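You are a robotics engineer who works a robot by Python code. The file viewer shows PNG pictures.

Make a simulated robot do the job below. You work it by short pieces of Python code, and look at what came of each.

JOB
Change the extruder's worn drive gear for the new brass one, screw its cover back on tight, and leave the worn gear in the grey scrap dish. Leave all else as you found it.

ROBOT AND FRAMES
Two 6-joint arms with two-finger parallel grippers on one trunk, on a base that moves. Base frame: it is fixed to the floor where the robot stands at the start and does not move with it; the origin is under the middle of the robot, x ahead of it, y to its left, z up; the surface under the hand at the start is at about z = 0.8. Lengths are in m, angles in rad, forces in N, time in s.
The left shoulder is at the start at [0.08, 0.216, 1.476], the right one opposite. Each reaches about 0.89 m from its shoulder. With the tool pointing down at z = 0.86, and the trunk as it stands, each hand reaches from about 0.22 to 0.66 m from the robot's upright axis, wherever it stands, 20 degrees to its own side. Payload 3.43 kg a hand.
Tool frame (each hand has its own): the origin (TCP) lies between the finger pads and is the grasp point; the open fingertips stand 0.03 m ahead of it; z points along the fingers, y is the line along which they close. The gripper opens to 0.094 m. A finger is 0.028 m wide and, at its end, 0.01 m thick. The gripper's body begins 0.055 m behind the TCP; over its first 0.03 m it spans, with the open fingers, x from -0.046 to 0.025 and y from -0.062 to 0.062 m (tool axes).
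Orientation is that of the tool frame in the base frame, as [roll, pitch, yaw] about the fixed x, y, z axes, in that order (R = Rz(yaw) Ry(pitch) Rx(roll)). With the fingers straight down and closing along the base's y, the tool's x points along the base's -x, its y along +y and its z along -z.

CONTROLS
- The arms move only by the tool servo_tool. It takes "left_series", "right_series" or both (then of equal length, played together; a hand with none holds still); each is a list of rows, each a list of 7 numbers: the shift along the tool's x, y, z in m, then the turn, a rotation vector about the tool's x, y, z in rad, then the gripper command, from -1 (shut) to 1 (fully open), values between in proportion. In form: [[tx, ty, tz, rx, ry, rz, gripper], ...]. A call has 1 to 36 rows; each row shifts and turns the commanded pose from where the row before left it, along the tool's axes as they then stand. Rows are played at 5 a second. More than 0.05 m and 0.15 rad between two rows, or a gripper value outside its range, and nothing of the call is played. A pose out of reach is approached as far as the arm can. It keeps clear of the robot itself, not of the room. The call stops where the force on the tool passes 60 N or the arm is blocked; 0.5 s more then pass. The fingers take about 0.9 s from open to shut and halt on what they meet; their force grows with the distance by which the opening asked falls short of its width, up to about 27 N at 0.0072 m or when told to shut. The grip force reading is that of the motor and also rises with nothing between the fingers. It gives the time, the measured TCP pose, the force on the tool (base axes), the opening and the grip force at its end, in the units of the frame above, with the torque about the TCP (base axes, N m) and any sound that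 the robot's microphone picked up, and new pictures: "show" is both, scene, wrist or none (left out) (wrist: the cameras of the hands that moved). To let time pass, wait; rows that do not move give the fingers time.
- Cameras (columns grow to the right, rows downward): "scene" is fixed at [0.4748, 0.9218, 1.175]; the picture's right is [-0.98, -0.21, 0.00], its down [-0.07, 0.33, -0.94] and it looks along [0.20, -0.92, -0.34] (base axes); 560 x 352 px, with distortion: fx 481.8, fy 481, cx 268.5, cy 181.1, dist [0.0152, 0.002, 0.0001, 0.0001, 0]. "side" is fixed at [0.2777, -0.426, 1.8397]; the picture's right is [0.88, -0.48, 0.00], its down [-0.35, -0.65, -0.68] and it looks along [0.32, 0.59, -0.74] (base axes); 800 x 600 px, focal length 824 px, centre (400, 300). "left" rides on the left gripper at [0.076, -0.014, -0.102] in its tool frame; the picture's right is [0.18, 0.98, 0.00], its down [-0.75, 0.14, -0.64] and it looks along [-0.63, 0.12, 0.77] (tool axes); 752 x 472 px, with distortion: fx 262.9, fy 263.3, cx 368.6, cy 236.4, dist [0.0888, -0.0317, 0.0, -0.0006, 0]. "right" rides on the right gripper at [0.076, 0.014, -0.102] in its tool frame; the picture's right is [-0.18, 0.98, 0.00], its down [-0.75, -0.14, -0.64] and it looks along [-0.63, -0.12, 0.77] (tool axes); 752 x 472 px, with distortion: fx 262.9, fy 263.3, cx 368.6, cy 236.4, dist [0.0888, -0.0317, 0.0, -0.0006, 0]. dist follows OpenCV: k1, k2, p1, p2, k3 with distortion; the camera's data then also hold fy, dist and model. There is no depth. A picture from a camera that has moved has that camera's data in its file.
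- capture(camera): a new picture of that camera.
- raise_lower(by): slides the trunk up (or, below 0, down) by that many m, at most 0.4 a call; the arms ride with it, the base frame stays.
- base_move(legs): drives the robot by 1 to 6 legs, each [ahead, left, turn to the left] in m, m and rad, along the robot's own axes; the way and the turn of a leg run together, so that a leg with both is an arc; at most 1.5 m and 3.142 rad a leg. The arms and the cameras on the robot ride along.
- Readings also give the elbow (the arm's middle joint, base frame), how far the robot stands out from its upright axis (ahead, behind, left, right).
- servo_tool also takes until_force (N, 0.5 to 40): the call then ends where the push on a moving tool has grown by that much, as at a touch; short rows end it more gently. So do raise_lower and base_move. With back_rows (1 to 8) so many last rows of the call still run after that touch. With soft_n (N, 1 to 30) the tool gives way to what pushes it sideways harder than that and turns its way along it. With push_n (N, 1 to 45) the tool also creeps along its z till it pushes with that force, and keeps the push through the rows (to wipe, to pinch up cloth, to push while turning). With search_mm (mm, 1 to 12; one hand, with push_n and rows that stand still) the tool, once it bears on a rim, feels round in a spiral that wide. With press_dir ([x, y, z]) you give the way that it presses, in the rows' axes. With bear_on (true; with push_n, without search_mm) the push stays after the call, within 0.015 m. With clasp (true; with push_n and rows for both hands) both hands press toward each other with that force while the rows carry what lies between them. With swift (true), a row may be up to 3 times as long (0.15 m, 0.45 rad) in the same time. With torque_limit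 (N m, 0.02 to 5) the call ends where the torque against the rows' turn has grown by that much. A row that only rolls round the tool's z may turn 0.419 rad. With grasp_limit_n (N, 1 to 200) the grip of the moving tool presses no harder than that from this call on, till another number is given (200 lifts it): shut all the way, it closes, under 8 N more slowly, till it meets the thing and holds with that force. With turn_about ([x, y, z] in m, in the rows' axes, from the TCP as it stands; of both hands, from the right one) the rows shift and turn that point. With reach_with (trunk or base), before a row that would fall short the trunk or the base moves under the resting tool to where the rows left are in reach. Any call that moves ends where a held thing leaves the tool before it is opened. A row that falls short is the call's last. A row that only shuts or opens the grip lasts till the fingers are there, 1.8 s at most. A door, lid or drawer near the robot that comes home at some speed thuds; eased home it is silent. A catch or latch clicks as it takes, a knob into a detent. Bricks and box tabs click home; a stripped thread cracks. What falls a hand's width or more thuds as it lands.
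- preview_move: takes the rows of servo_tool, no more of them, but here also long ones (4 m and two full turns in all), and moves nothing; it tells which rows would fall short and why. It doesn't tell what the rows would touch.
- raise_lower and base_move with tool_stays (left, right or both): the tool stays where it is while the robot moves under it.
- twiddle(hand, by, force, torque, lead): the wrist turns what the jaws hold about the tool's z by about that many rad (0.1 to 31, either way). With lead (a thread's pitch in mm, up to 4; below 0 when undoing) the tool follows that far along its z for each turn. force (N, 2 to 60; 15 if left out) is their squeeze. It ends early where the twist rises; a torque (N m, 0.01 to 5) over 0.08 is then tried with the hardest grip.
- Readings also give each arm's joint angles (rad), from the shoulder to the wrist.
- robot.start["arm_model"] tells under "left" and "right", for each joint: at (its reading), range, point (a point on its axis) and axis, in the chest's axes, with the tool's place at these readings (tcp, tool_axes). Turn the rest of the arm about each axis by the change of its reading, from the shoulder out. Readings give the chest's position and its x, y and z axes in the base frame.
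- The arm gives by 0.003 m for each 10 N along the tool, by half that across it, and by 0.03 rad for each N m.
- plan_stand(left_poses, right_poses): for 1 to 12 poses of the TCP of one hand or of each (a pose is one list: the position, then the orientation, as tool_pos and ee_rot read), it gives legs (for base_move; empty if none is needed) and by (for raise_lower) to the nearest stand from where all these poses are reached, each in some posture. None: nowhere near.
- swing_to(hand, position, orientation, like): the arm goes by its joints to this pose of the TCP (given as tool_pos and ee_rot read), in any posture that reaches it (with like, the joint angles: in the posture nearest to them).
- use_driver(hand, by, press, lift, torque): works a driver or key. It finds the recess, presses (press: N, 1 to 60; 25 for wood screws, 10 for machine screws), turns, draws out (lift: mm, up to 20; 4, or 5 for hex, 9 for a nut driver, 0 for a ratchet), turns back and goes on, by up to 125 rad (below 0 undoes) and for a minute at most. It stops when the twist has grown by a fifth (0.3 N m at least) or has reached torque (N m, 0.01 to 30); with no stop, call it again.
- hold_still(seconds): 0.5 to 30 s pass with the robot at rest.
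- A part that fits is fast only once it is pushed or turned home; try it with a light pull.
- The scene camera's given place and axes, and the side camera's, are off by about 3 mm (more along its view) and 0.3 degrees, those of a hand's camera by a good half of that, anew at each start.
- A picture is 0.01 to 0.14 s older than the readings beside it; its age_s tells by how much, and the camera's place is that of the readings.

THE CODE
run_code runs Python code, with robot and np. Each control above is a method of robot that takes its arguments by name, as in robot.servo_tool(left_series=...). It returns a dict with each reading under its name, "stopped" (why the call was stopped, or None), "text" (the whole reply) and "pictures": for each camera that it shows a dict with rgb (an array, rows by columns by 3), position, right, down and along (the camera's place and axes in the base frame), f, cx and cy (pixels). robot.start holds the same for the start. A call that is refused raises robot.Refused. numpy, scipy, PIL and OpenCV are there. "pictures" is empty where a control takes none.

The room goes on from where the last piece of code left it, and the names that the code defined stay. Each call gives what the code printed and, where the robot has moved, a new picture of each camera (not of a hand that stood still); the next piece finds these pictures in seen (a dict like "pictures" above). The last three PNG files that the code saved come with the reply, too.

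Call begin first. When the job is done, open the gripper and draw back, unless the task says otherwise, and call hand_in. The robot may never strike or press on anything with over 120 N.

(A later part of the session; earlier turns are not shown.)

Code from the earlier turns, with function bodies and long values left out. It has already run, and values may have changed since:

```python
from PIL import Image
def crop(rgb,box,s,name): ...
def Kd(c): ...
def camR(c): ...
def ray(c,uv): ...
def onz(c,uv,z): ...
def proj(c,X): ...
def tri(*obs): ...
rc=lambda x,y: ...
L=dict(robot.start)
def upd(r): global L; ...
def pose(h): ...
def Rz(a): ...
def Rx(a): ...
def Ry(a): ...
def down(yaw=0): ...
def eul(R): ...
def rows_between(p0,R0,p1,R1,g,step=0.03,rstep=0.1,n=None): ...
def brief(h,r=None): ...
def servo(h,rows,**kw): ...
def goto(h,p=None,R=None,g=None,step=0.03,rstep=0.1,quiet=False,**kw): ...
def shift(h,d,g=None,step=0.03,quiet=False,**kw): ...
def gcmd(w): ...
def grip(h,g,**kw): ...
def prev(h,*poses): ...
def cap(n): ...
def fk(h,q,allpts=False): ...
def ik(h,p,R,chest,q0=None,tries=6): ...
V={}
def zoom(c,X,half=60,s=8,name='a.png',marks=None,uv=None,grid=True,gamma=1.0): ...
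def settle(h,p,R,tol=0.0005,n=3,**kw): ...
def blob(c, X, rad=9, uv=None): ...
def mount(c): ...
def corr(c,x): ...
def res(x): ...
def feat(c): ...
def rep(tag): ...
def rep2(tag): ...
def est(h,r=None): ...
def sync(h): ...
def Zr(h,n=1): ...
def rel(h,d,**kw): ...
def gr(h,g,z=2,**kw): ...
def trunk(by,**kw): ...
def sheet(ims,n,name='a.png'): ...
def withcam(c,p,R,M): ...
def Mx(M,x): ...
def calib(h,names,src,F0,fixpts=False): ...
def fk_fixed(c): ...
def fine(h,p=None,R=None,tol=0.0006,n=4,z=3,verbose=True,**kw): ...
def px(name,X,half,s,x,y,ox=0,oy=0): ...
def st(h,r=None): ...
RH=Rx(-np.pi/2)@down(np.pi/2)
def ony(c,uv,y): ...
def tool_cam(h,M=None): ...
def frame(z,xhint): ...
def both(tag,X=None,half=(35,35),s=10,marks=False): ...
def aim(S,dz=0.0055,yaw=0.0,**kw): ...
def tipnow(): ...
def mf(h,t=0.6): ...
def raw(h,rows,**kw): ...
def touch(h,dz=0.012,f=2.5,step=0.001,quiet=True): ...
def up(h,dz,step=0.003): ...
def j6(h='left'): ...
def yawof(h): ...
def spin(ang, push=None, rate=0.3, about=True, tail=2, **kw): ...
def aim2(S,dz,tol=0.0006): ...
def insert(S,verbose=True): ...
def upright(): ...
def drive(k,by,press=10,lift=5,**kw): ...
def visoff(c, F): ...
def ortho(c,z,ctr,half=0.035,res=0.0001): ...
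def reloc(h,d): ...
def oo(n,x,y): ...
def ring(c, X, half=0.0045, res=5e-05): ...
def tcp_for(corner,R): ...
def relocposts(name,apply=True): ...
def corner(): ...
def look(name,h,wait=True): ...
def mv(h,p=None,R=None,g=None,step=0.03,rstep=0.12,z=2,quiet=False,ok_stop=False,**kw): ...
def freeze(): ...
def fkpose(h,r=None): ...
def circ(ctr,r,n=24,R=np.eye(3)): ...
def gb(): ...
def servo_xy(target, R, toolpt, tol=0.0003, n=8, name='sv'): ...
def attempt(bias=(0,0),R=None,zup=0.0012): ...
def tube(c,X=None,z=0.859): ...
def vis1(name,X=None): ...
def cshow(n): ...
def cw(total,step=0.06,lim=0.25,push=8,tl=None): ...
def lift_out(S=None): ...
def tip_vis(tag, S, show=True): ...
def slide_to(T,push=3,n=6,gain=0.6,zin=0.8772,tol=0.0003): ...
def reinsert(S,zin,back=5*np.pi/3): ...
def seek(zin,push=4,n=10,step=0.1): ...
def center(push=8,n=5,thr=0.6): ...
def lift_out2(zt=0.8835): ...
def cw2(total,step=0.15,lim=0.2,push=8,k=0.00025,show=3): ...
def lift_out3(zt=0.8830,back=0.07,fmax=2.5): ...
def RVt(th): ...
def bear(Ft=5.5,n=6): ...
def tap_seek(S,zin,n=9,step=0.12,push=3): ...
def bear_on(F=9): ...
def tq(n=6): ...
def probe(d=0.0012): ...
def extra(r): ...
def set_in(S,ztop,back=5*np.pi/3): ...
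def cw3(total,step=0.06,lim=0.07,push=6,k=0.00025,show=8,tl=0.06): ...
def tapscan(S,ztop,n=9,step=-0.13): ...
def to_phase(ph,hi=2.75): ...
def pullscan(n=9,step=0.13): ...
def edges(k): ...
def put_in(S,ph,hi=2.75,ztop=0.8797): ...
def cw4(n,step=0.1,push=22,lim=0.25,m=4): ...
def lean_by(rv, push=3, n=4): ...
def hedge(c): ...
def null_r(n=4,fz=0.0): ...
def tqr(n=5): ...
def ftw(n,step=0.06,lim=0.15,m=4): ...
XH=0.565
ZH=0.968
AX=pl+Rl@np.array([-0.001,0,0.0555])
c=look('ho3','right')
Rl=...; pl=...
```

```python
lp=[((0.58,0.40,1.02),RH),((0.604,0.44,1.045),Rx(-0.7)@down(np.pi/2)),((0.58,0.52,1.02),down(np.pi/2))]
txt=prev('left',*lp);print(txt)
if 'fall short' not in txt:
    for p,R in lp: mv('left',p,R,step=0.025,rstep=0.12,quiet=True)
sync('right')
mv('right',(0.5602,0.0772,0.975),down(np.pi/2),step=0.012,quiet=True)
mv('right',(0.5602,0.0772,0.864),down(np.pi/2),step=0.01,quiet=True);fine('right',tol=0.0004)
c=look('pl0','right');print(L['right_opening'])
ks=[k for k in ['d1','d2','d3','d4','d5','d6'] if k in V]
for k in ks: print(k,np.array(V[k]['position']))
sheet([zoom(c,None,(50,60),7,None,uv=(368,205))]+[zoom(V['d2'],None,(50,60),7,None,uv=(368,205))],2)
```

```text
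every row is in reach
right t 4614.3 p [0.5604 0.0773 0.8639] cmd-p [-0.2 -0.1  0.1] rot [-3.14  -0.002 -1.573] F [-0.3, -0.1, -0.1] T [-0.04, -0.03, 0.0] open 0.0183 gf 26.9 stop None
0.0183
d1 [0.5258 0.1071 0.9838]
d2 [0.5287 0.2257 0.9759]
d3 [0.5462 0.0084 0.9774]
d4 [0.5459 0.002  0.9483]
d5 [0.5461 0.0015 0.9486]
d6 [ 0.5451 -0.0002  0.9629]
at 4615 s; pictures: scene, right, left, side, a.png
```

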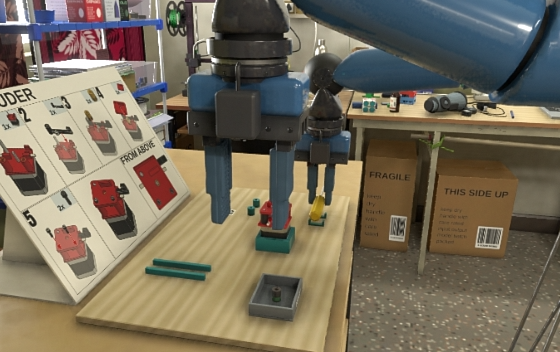

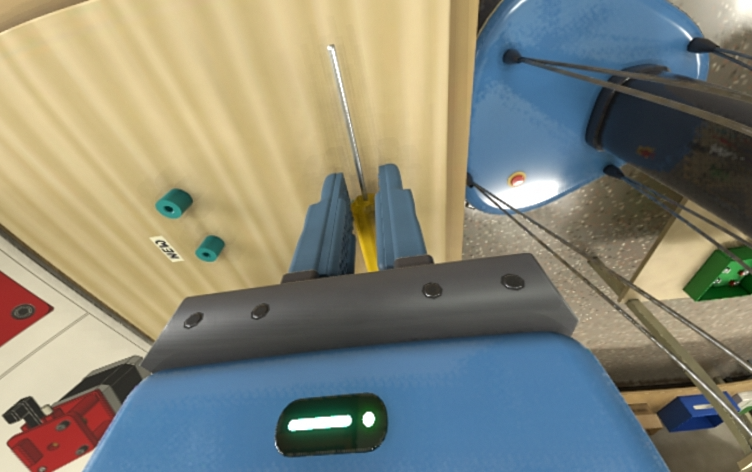

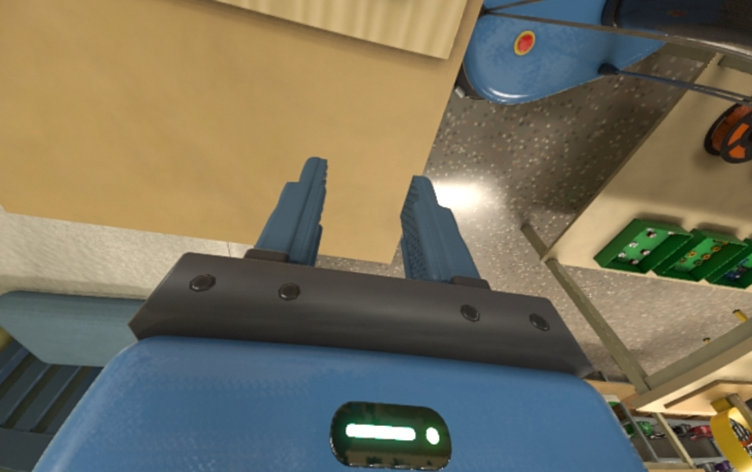

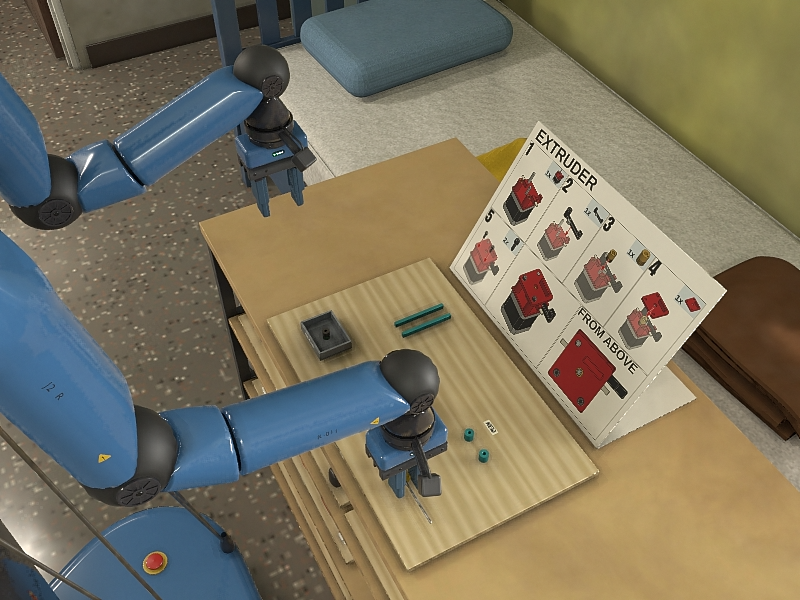

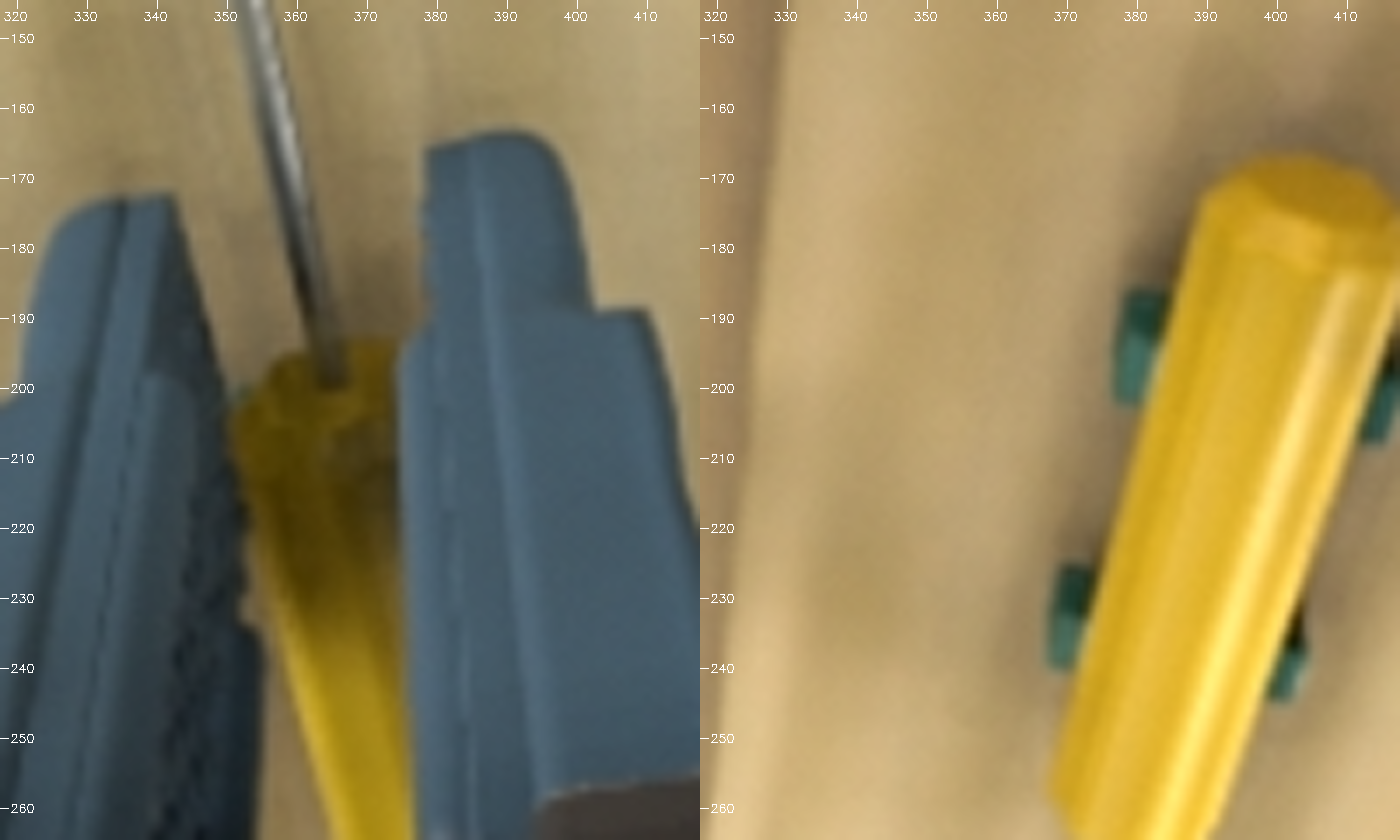

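```python
mv('right',(0.5602,0.0772,0.854),down(np.pi/2),step=0.002,until_force=2.5,quiet=True)
r=touch('right',0.012,f=2.0);st('right',r);print(mf('right'),L['right_torque'])
c=look('pl1','right');s=cap('scene')
sheet([zoom(c,None,(50,60),7,None,uv=(368,205)),zoom(V['d5'],None,(50,60),7,None,uv=(368,205)),zoom(s,None,(25,30),14,None,uv=(317,210))],3)
```

```text
right t 4618.7 p [0.5604 0.0773 0.8492] cmd-p [0. 0. 0.] rot [-3.141 -0.002 -1.573] F [-0.9, -0.2, 0.6] T [-0.02, 0.0, 0.0] open 0.0183 gf 26.2 stop stopped in row 8 (right hand): the force on the tool changed by as much as was asked; the commanded pose now lies on the row's line, as far along as the tool got
   > stopped in row 8 (right hand): the force on the tool changed by as much as was asked; the commanded pose now lies on the row's line, as far along as the tool got
[-1.56 -0.25  0.18] [-0.03, 0.02, 0.04]
at 4620 s; pictures: scene, right, side
```

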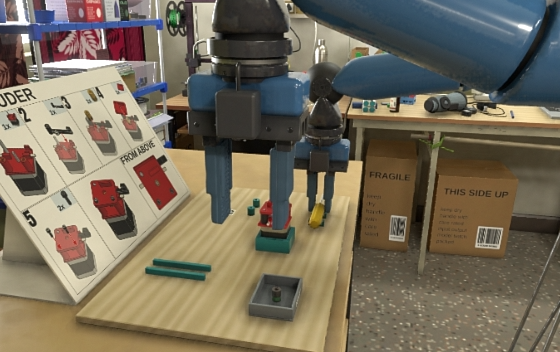

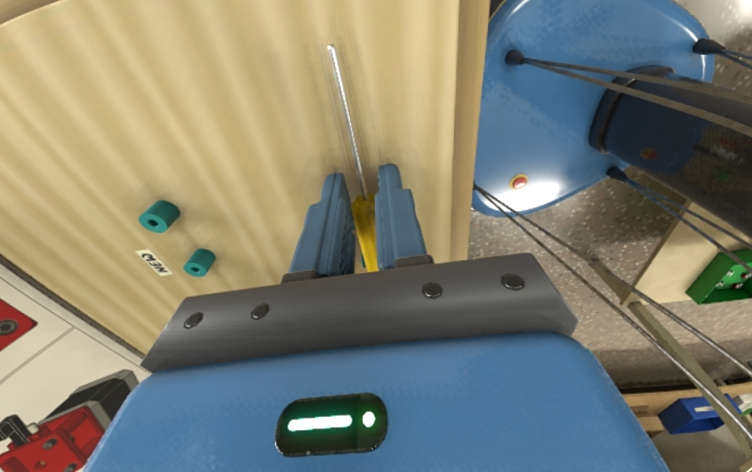

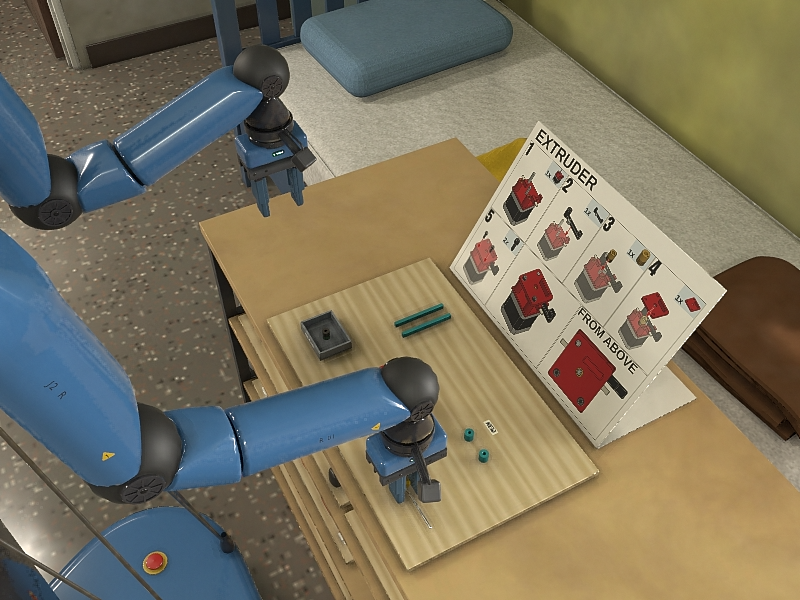

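```python
for i in range(5):
    F=mf('right',0.6);p=est('right')[0];print(p,F,L['right_torque'])
    if F[2]>1.0 and abs(F[0])<0.9: break
    d=np.array([F[0]*0.0006,0,-0.0008 if F[2]<1.0 else 0])
    servo('right',[[*map(float,est('right')[1].T@d),0,0,0,-1.]]+Zr('right',3))
sync('right');print(est('right')[0],mf('right'))
c=look('pl2','right');s=cap('scene')
sheet([zoom(c,None,(50,60),7,None,uv=(368,205)),zoom(V['d5'],None,(50,60),7,None,uv=(368,205)),zoom(s,None,(25,30),14,None,uv=(317,210))],3,name='b.png')
```

```text
[0.5603 0.0773 0.8492] [-1.2  -0.05 -0.05] [-0.01, 0.02, 0.01]
[0.5608 0.0773 0.8492] [-1.13  0.07  0.39] [0.02, 0.06, 0.03]
[0.5601 0.0771 0.8488] [0.37 0.06 2.66] [0.07, -0.03, -0.03]
[0.5601 0.0771 0.8488] [ 0.34 -0.17  2.91]
at 4625 s; pictures: scene, side
```

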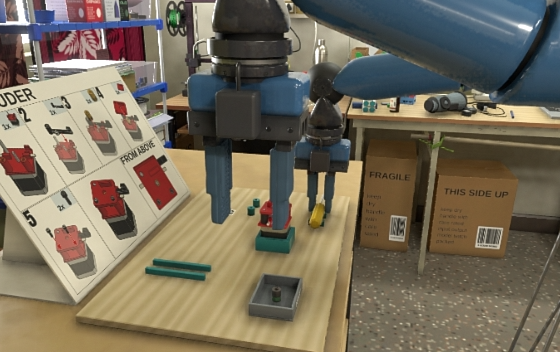

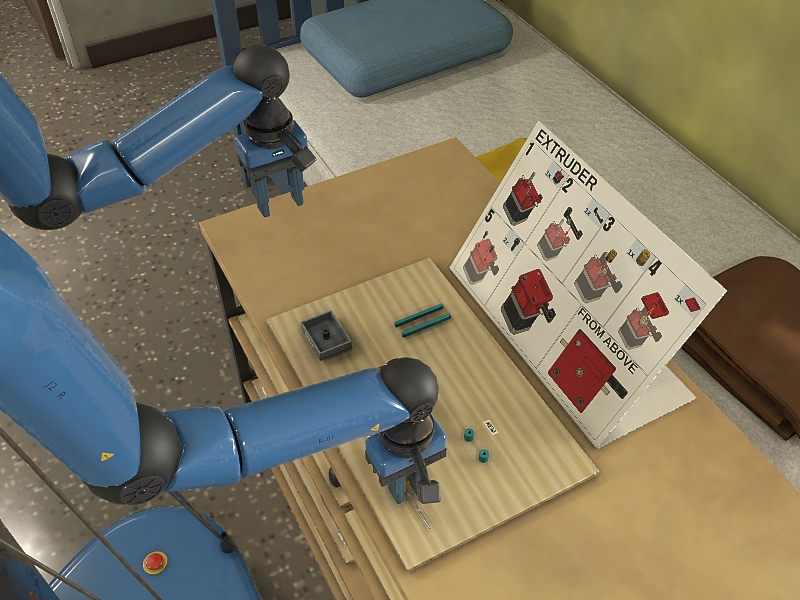

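```python
servo('right',[[0,0,-0.0006,0,0,0,-1.]]+Zr('right',2))
gr('right',gcmd(0.023),z=5);gr('right',gcmd(0.036),z=4)
sync('right');up('right',0.02,step=0.004);up('right',0.03,step=0.01)
gr('right',gcmd(0.07),z=4)
mv('right',(0.5602,0.085,0.90),down(np.pi/2),quiet=True)
c=look('pl3','right')
Image.fromarray(np.hstack([ortho(c,0.825,(0.561,0.085),half=0.09,res=0.00025),ortho(V['d3'],0.825,(0.564,0.085),half=0.09,res=0.00025)])).save('a.png')
```

```text
right t 4627.0 p [0.5585 0.0773 0.8482] cmd-p [ 1.6 -0.3  0.6] rot [-3.141 -0.002 -1.571] F [-0.4, -0.6, -0.3] T [-0.01, -0.04, 0.02] open 0.0235 gf 0.0 stop None
   > right_mean force: [-0.16, 0.04, 0.13]
right t 4628.8 p [0.5598 0.0773 0.849 ] cmd-p [ 0.3 -0.3 -0.1] rot [-3.139 -0.002 -1.571] F [-0.1, -0.2, 0.0] T [0.05, -0.03, -0.01] open 0.0362 gf 0.0 stop None
   > right_mean force: [0.15, 0.18, -0.05]
right t 4633.4 p [0.5578 0.0766 0.8989] cmd-p [ 0.3 -0.  -0.3] rot [ 3.14  -0.002 -1.571] F [0.0, -0.8, 0.0] T [0.02, 0.01, 0.0] open 0.0705 gf 0.1 stop None
   > right_mean force: [0.04, 0.17, -0.02]
at 4635 s; pictures: scene, right, side, a.png
```

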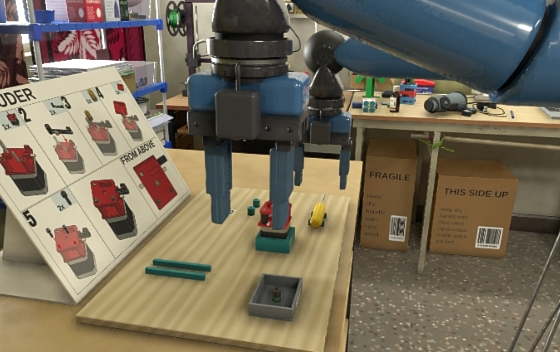

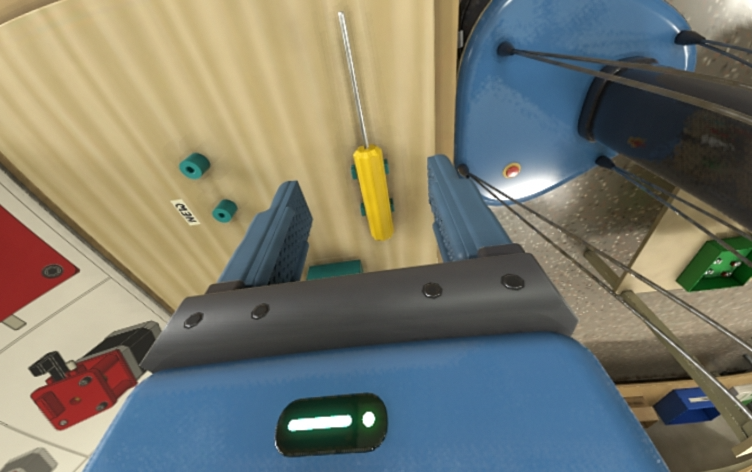

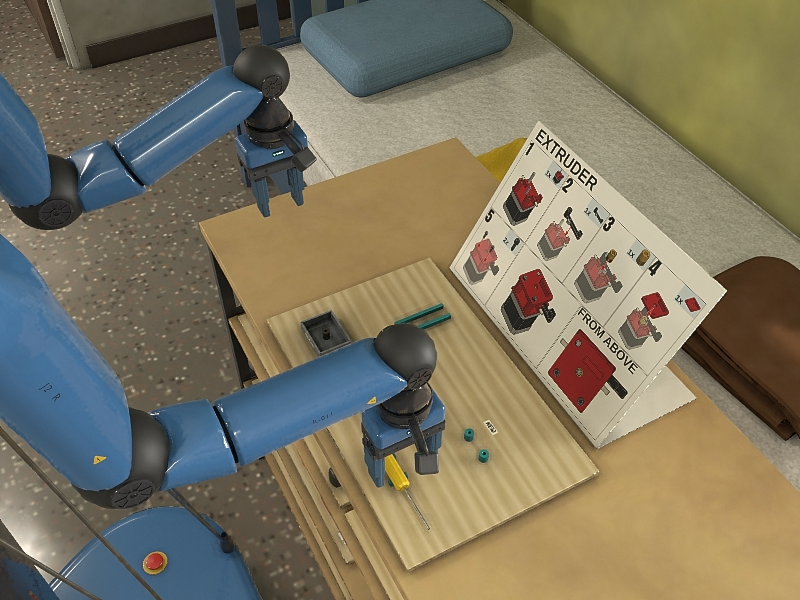

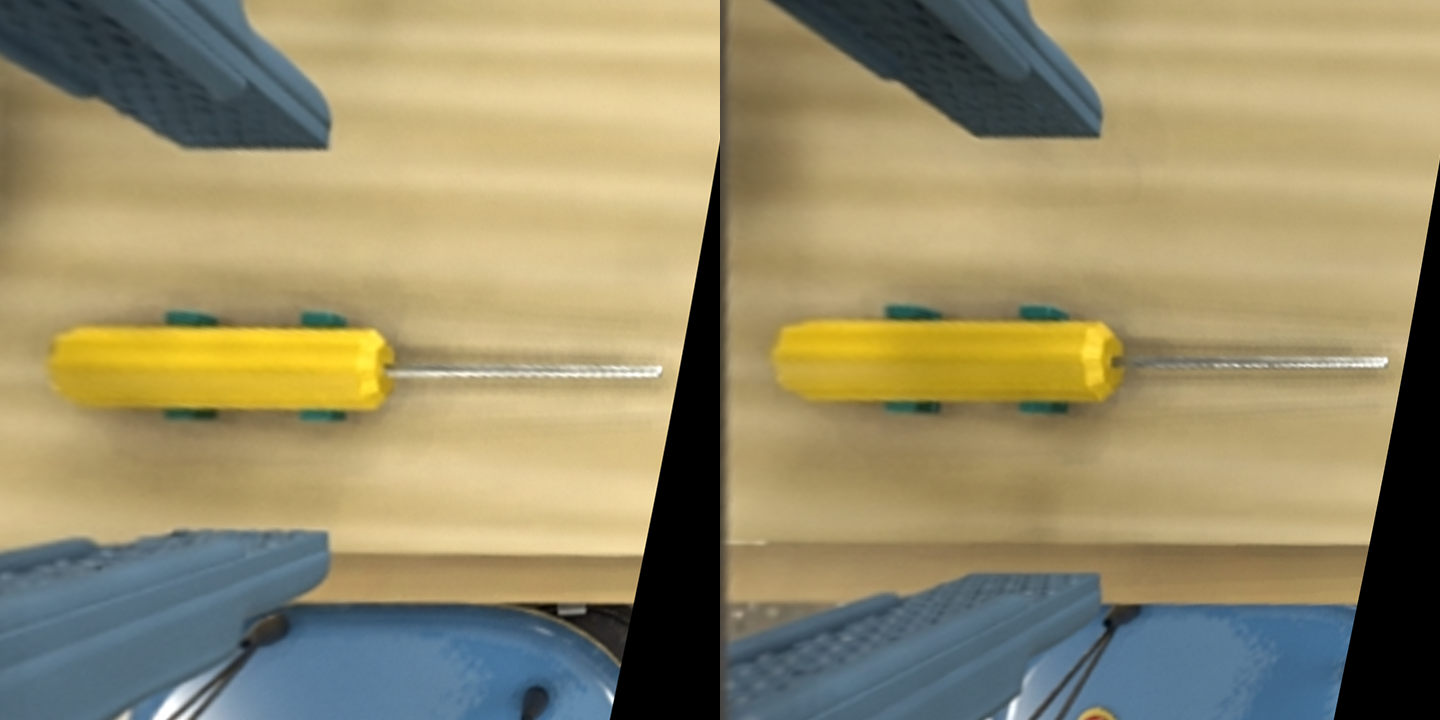

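```python
gr('right',1,z=4);gr('left',1,z=4)
mv('right',(0.56,0.09,0.98),down(np.pi/2),quiet=True)
mv('right',(0.60,0.25,0.96),down(np.pi/2),quiet=True)
c=look('fin','right')
sheet([zoom(c,np.array([0.615,0.224,0.87]),(60,60),6,None,gamma=0.8),zoom(V['cr0'] if False else cap('scene'),None,(60,60),6,None,uv=(285,258),gamma=0.9)],2,name='a.png')
rp=[((0.56,0.05,1.0),down(np.pi/2)),((0.50,-0.08,0.98),down(0))]
txt=prev('right',*rp);print(txt)
if 'fall short' not in txt:
    for p,R in rp: mv('right',p,R,quiet=True)
lp=[((0.50,0.64,0.98),down(0))]
txt=prev('left',*lp);print(txt)
if 'fall short' not in txt:
    sync('left');mv('left',*lp[0],quiet=True)
upd(robot.hold_still(seconds=2));st('left');st('right')
```

```text
right t 4636.2 p [0.56   0.0858 0.9007] cmd-p [ 0.2 -0.8 -0.7] rot [ 3.141 -0.002 -1.566] F [-0.4, 0.6, -0.4] T [0.0, 0.02, 0.0] open 0.094 gf 0.1 stop None
   > right_mean force: [-0.16, -0.11, 0.12]
left t 4638.0 p [0.5802 0.5212 1.0194] cmd-p [-0.2 -1.2  0.6] rot [-3.135 -0.002 -1.574] F [0.1, 0.0, 0.4] T [0.02, -0.01, 0.02] open 0.0942 gf 0.0 stop None
   > left_mean force: [0.09, -0.08, -0.19]
every row is in reach
every row is in reach
left t 4655.2 p [0.4995 0.6397 0.9801] cmd-p [ 0.5  0.3 -0.1] rot [-3.14   0.001  3.141] F [0.2, -0.7, 0.1] T [-0.03, 0.01, -0.01] open 0.0942 gf 0.0 stop None
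right t 4655.2 p [ 0.5025 -0.079   0.9804] cmd-p [-2.5 -1.  -0.4] rot [ 3.141 -0.001 -3.135] F [-0.6, 0.5, 0.0] T [0.02, 0.03, 0.02] open 0.094 gf 0.0 stop None
at 4655 s; pictures: scene, right, left, side, a.png
```

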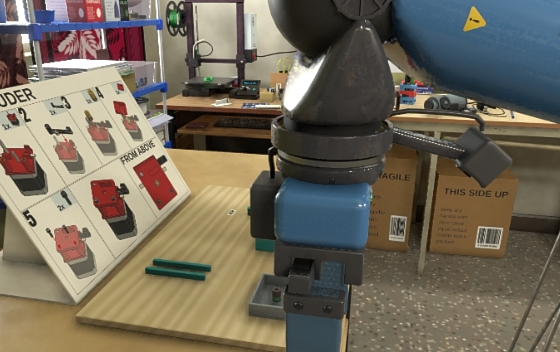

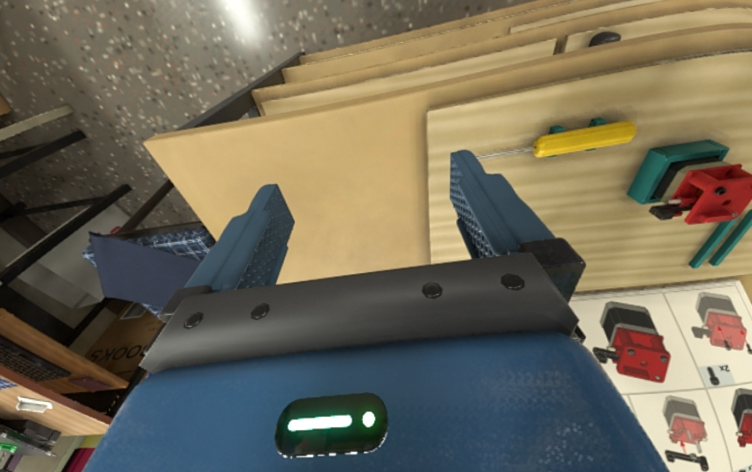

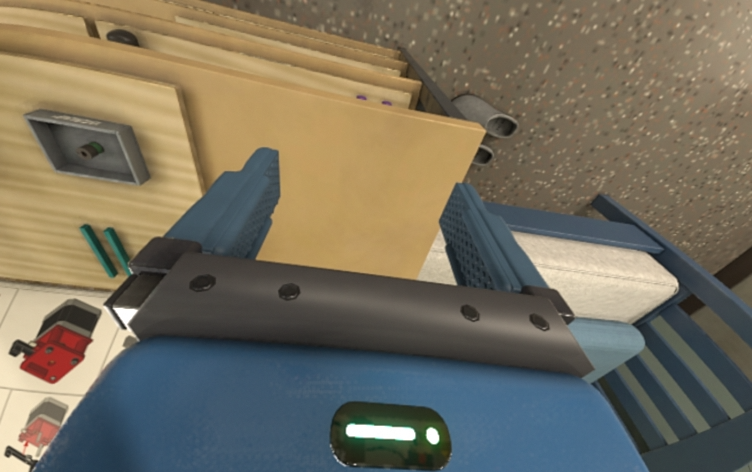

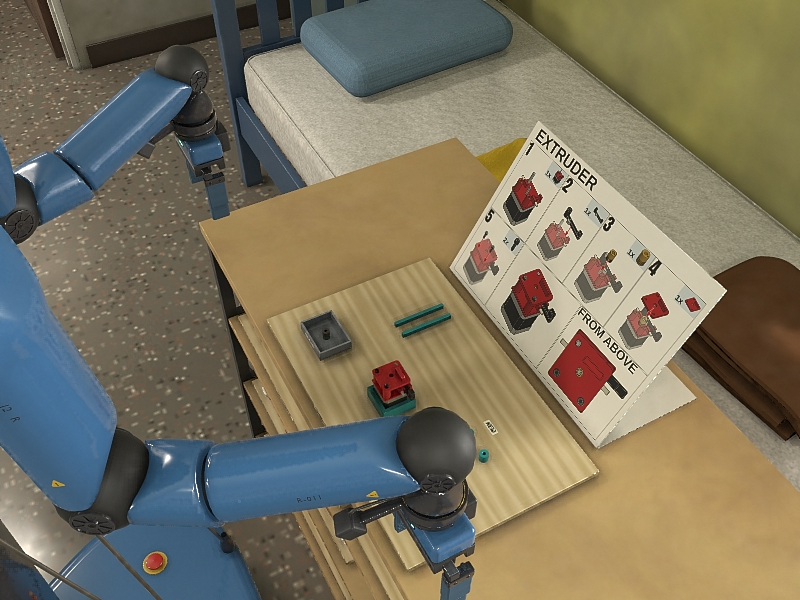

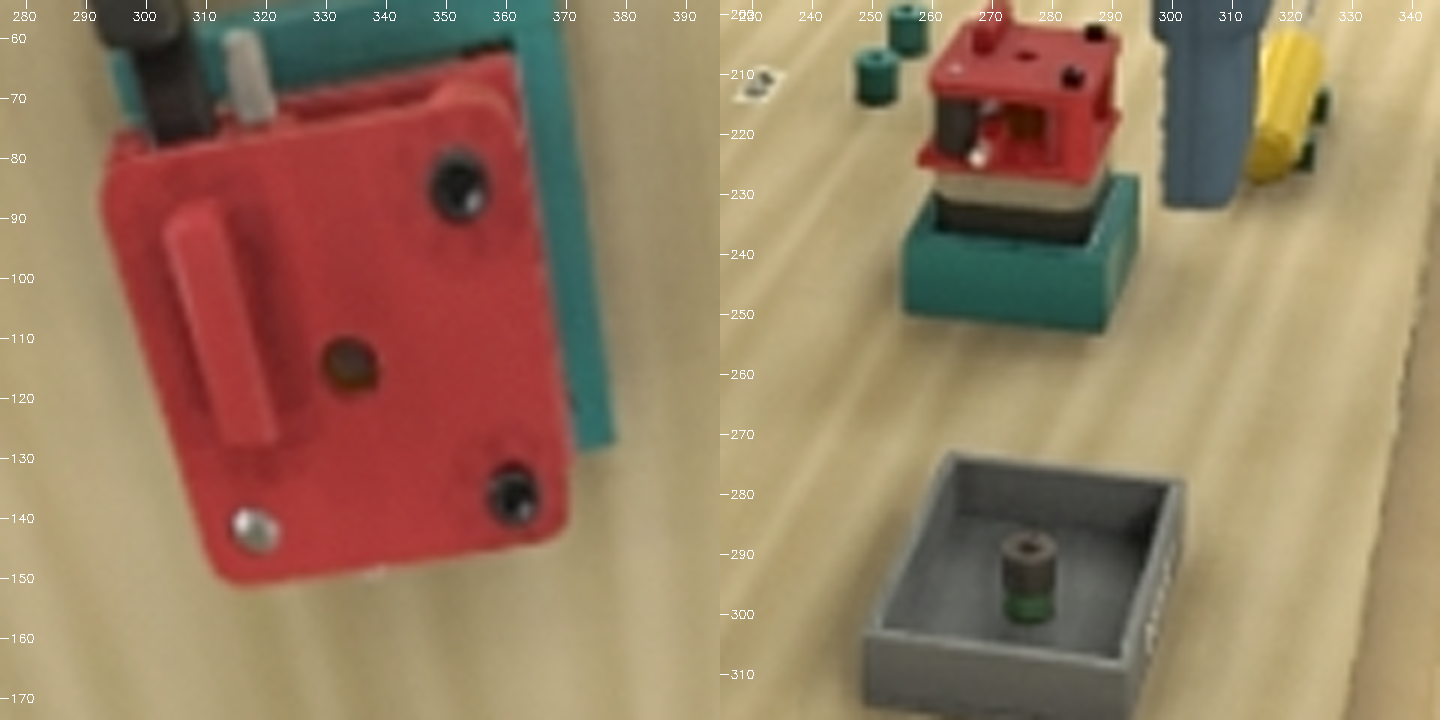

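Request:
hand_in()

```text
Handed in.
```

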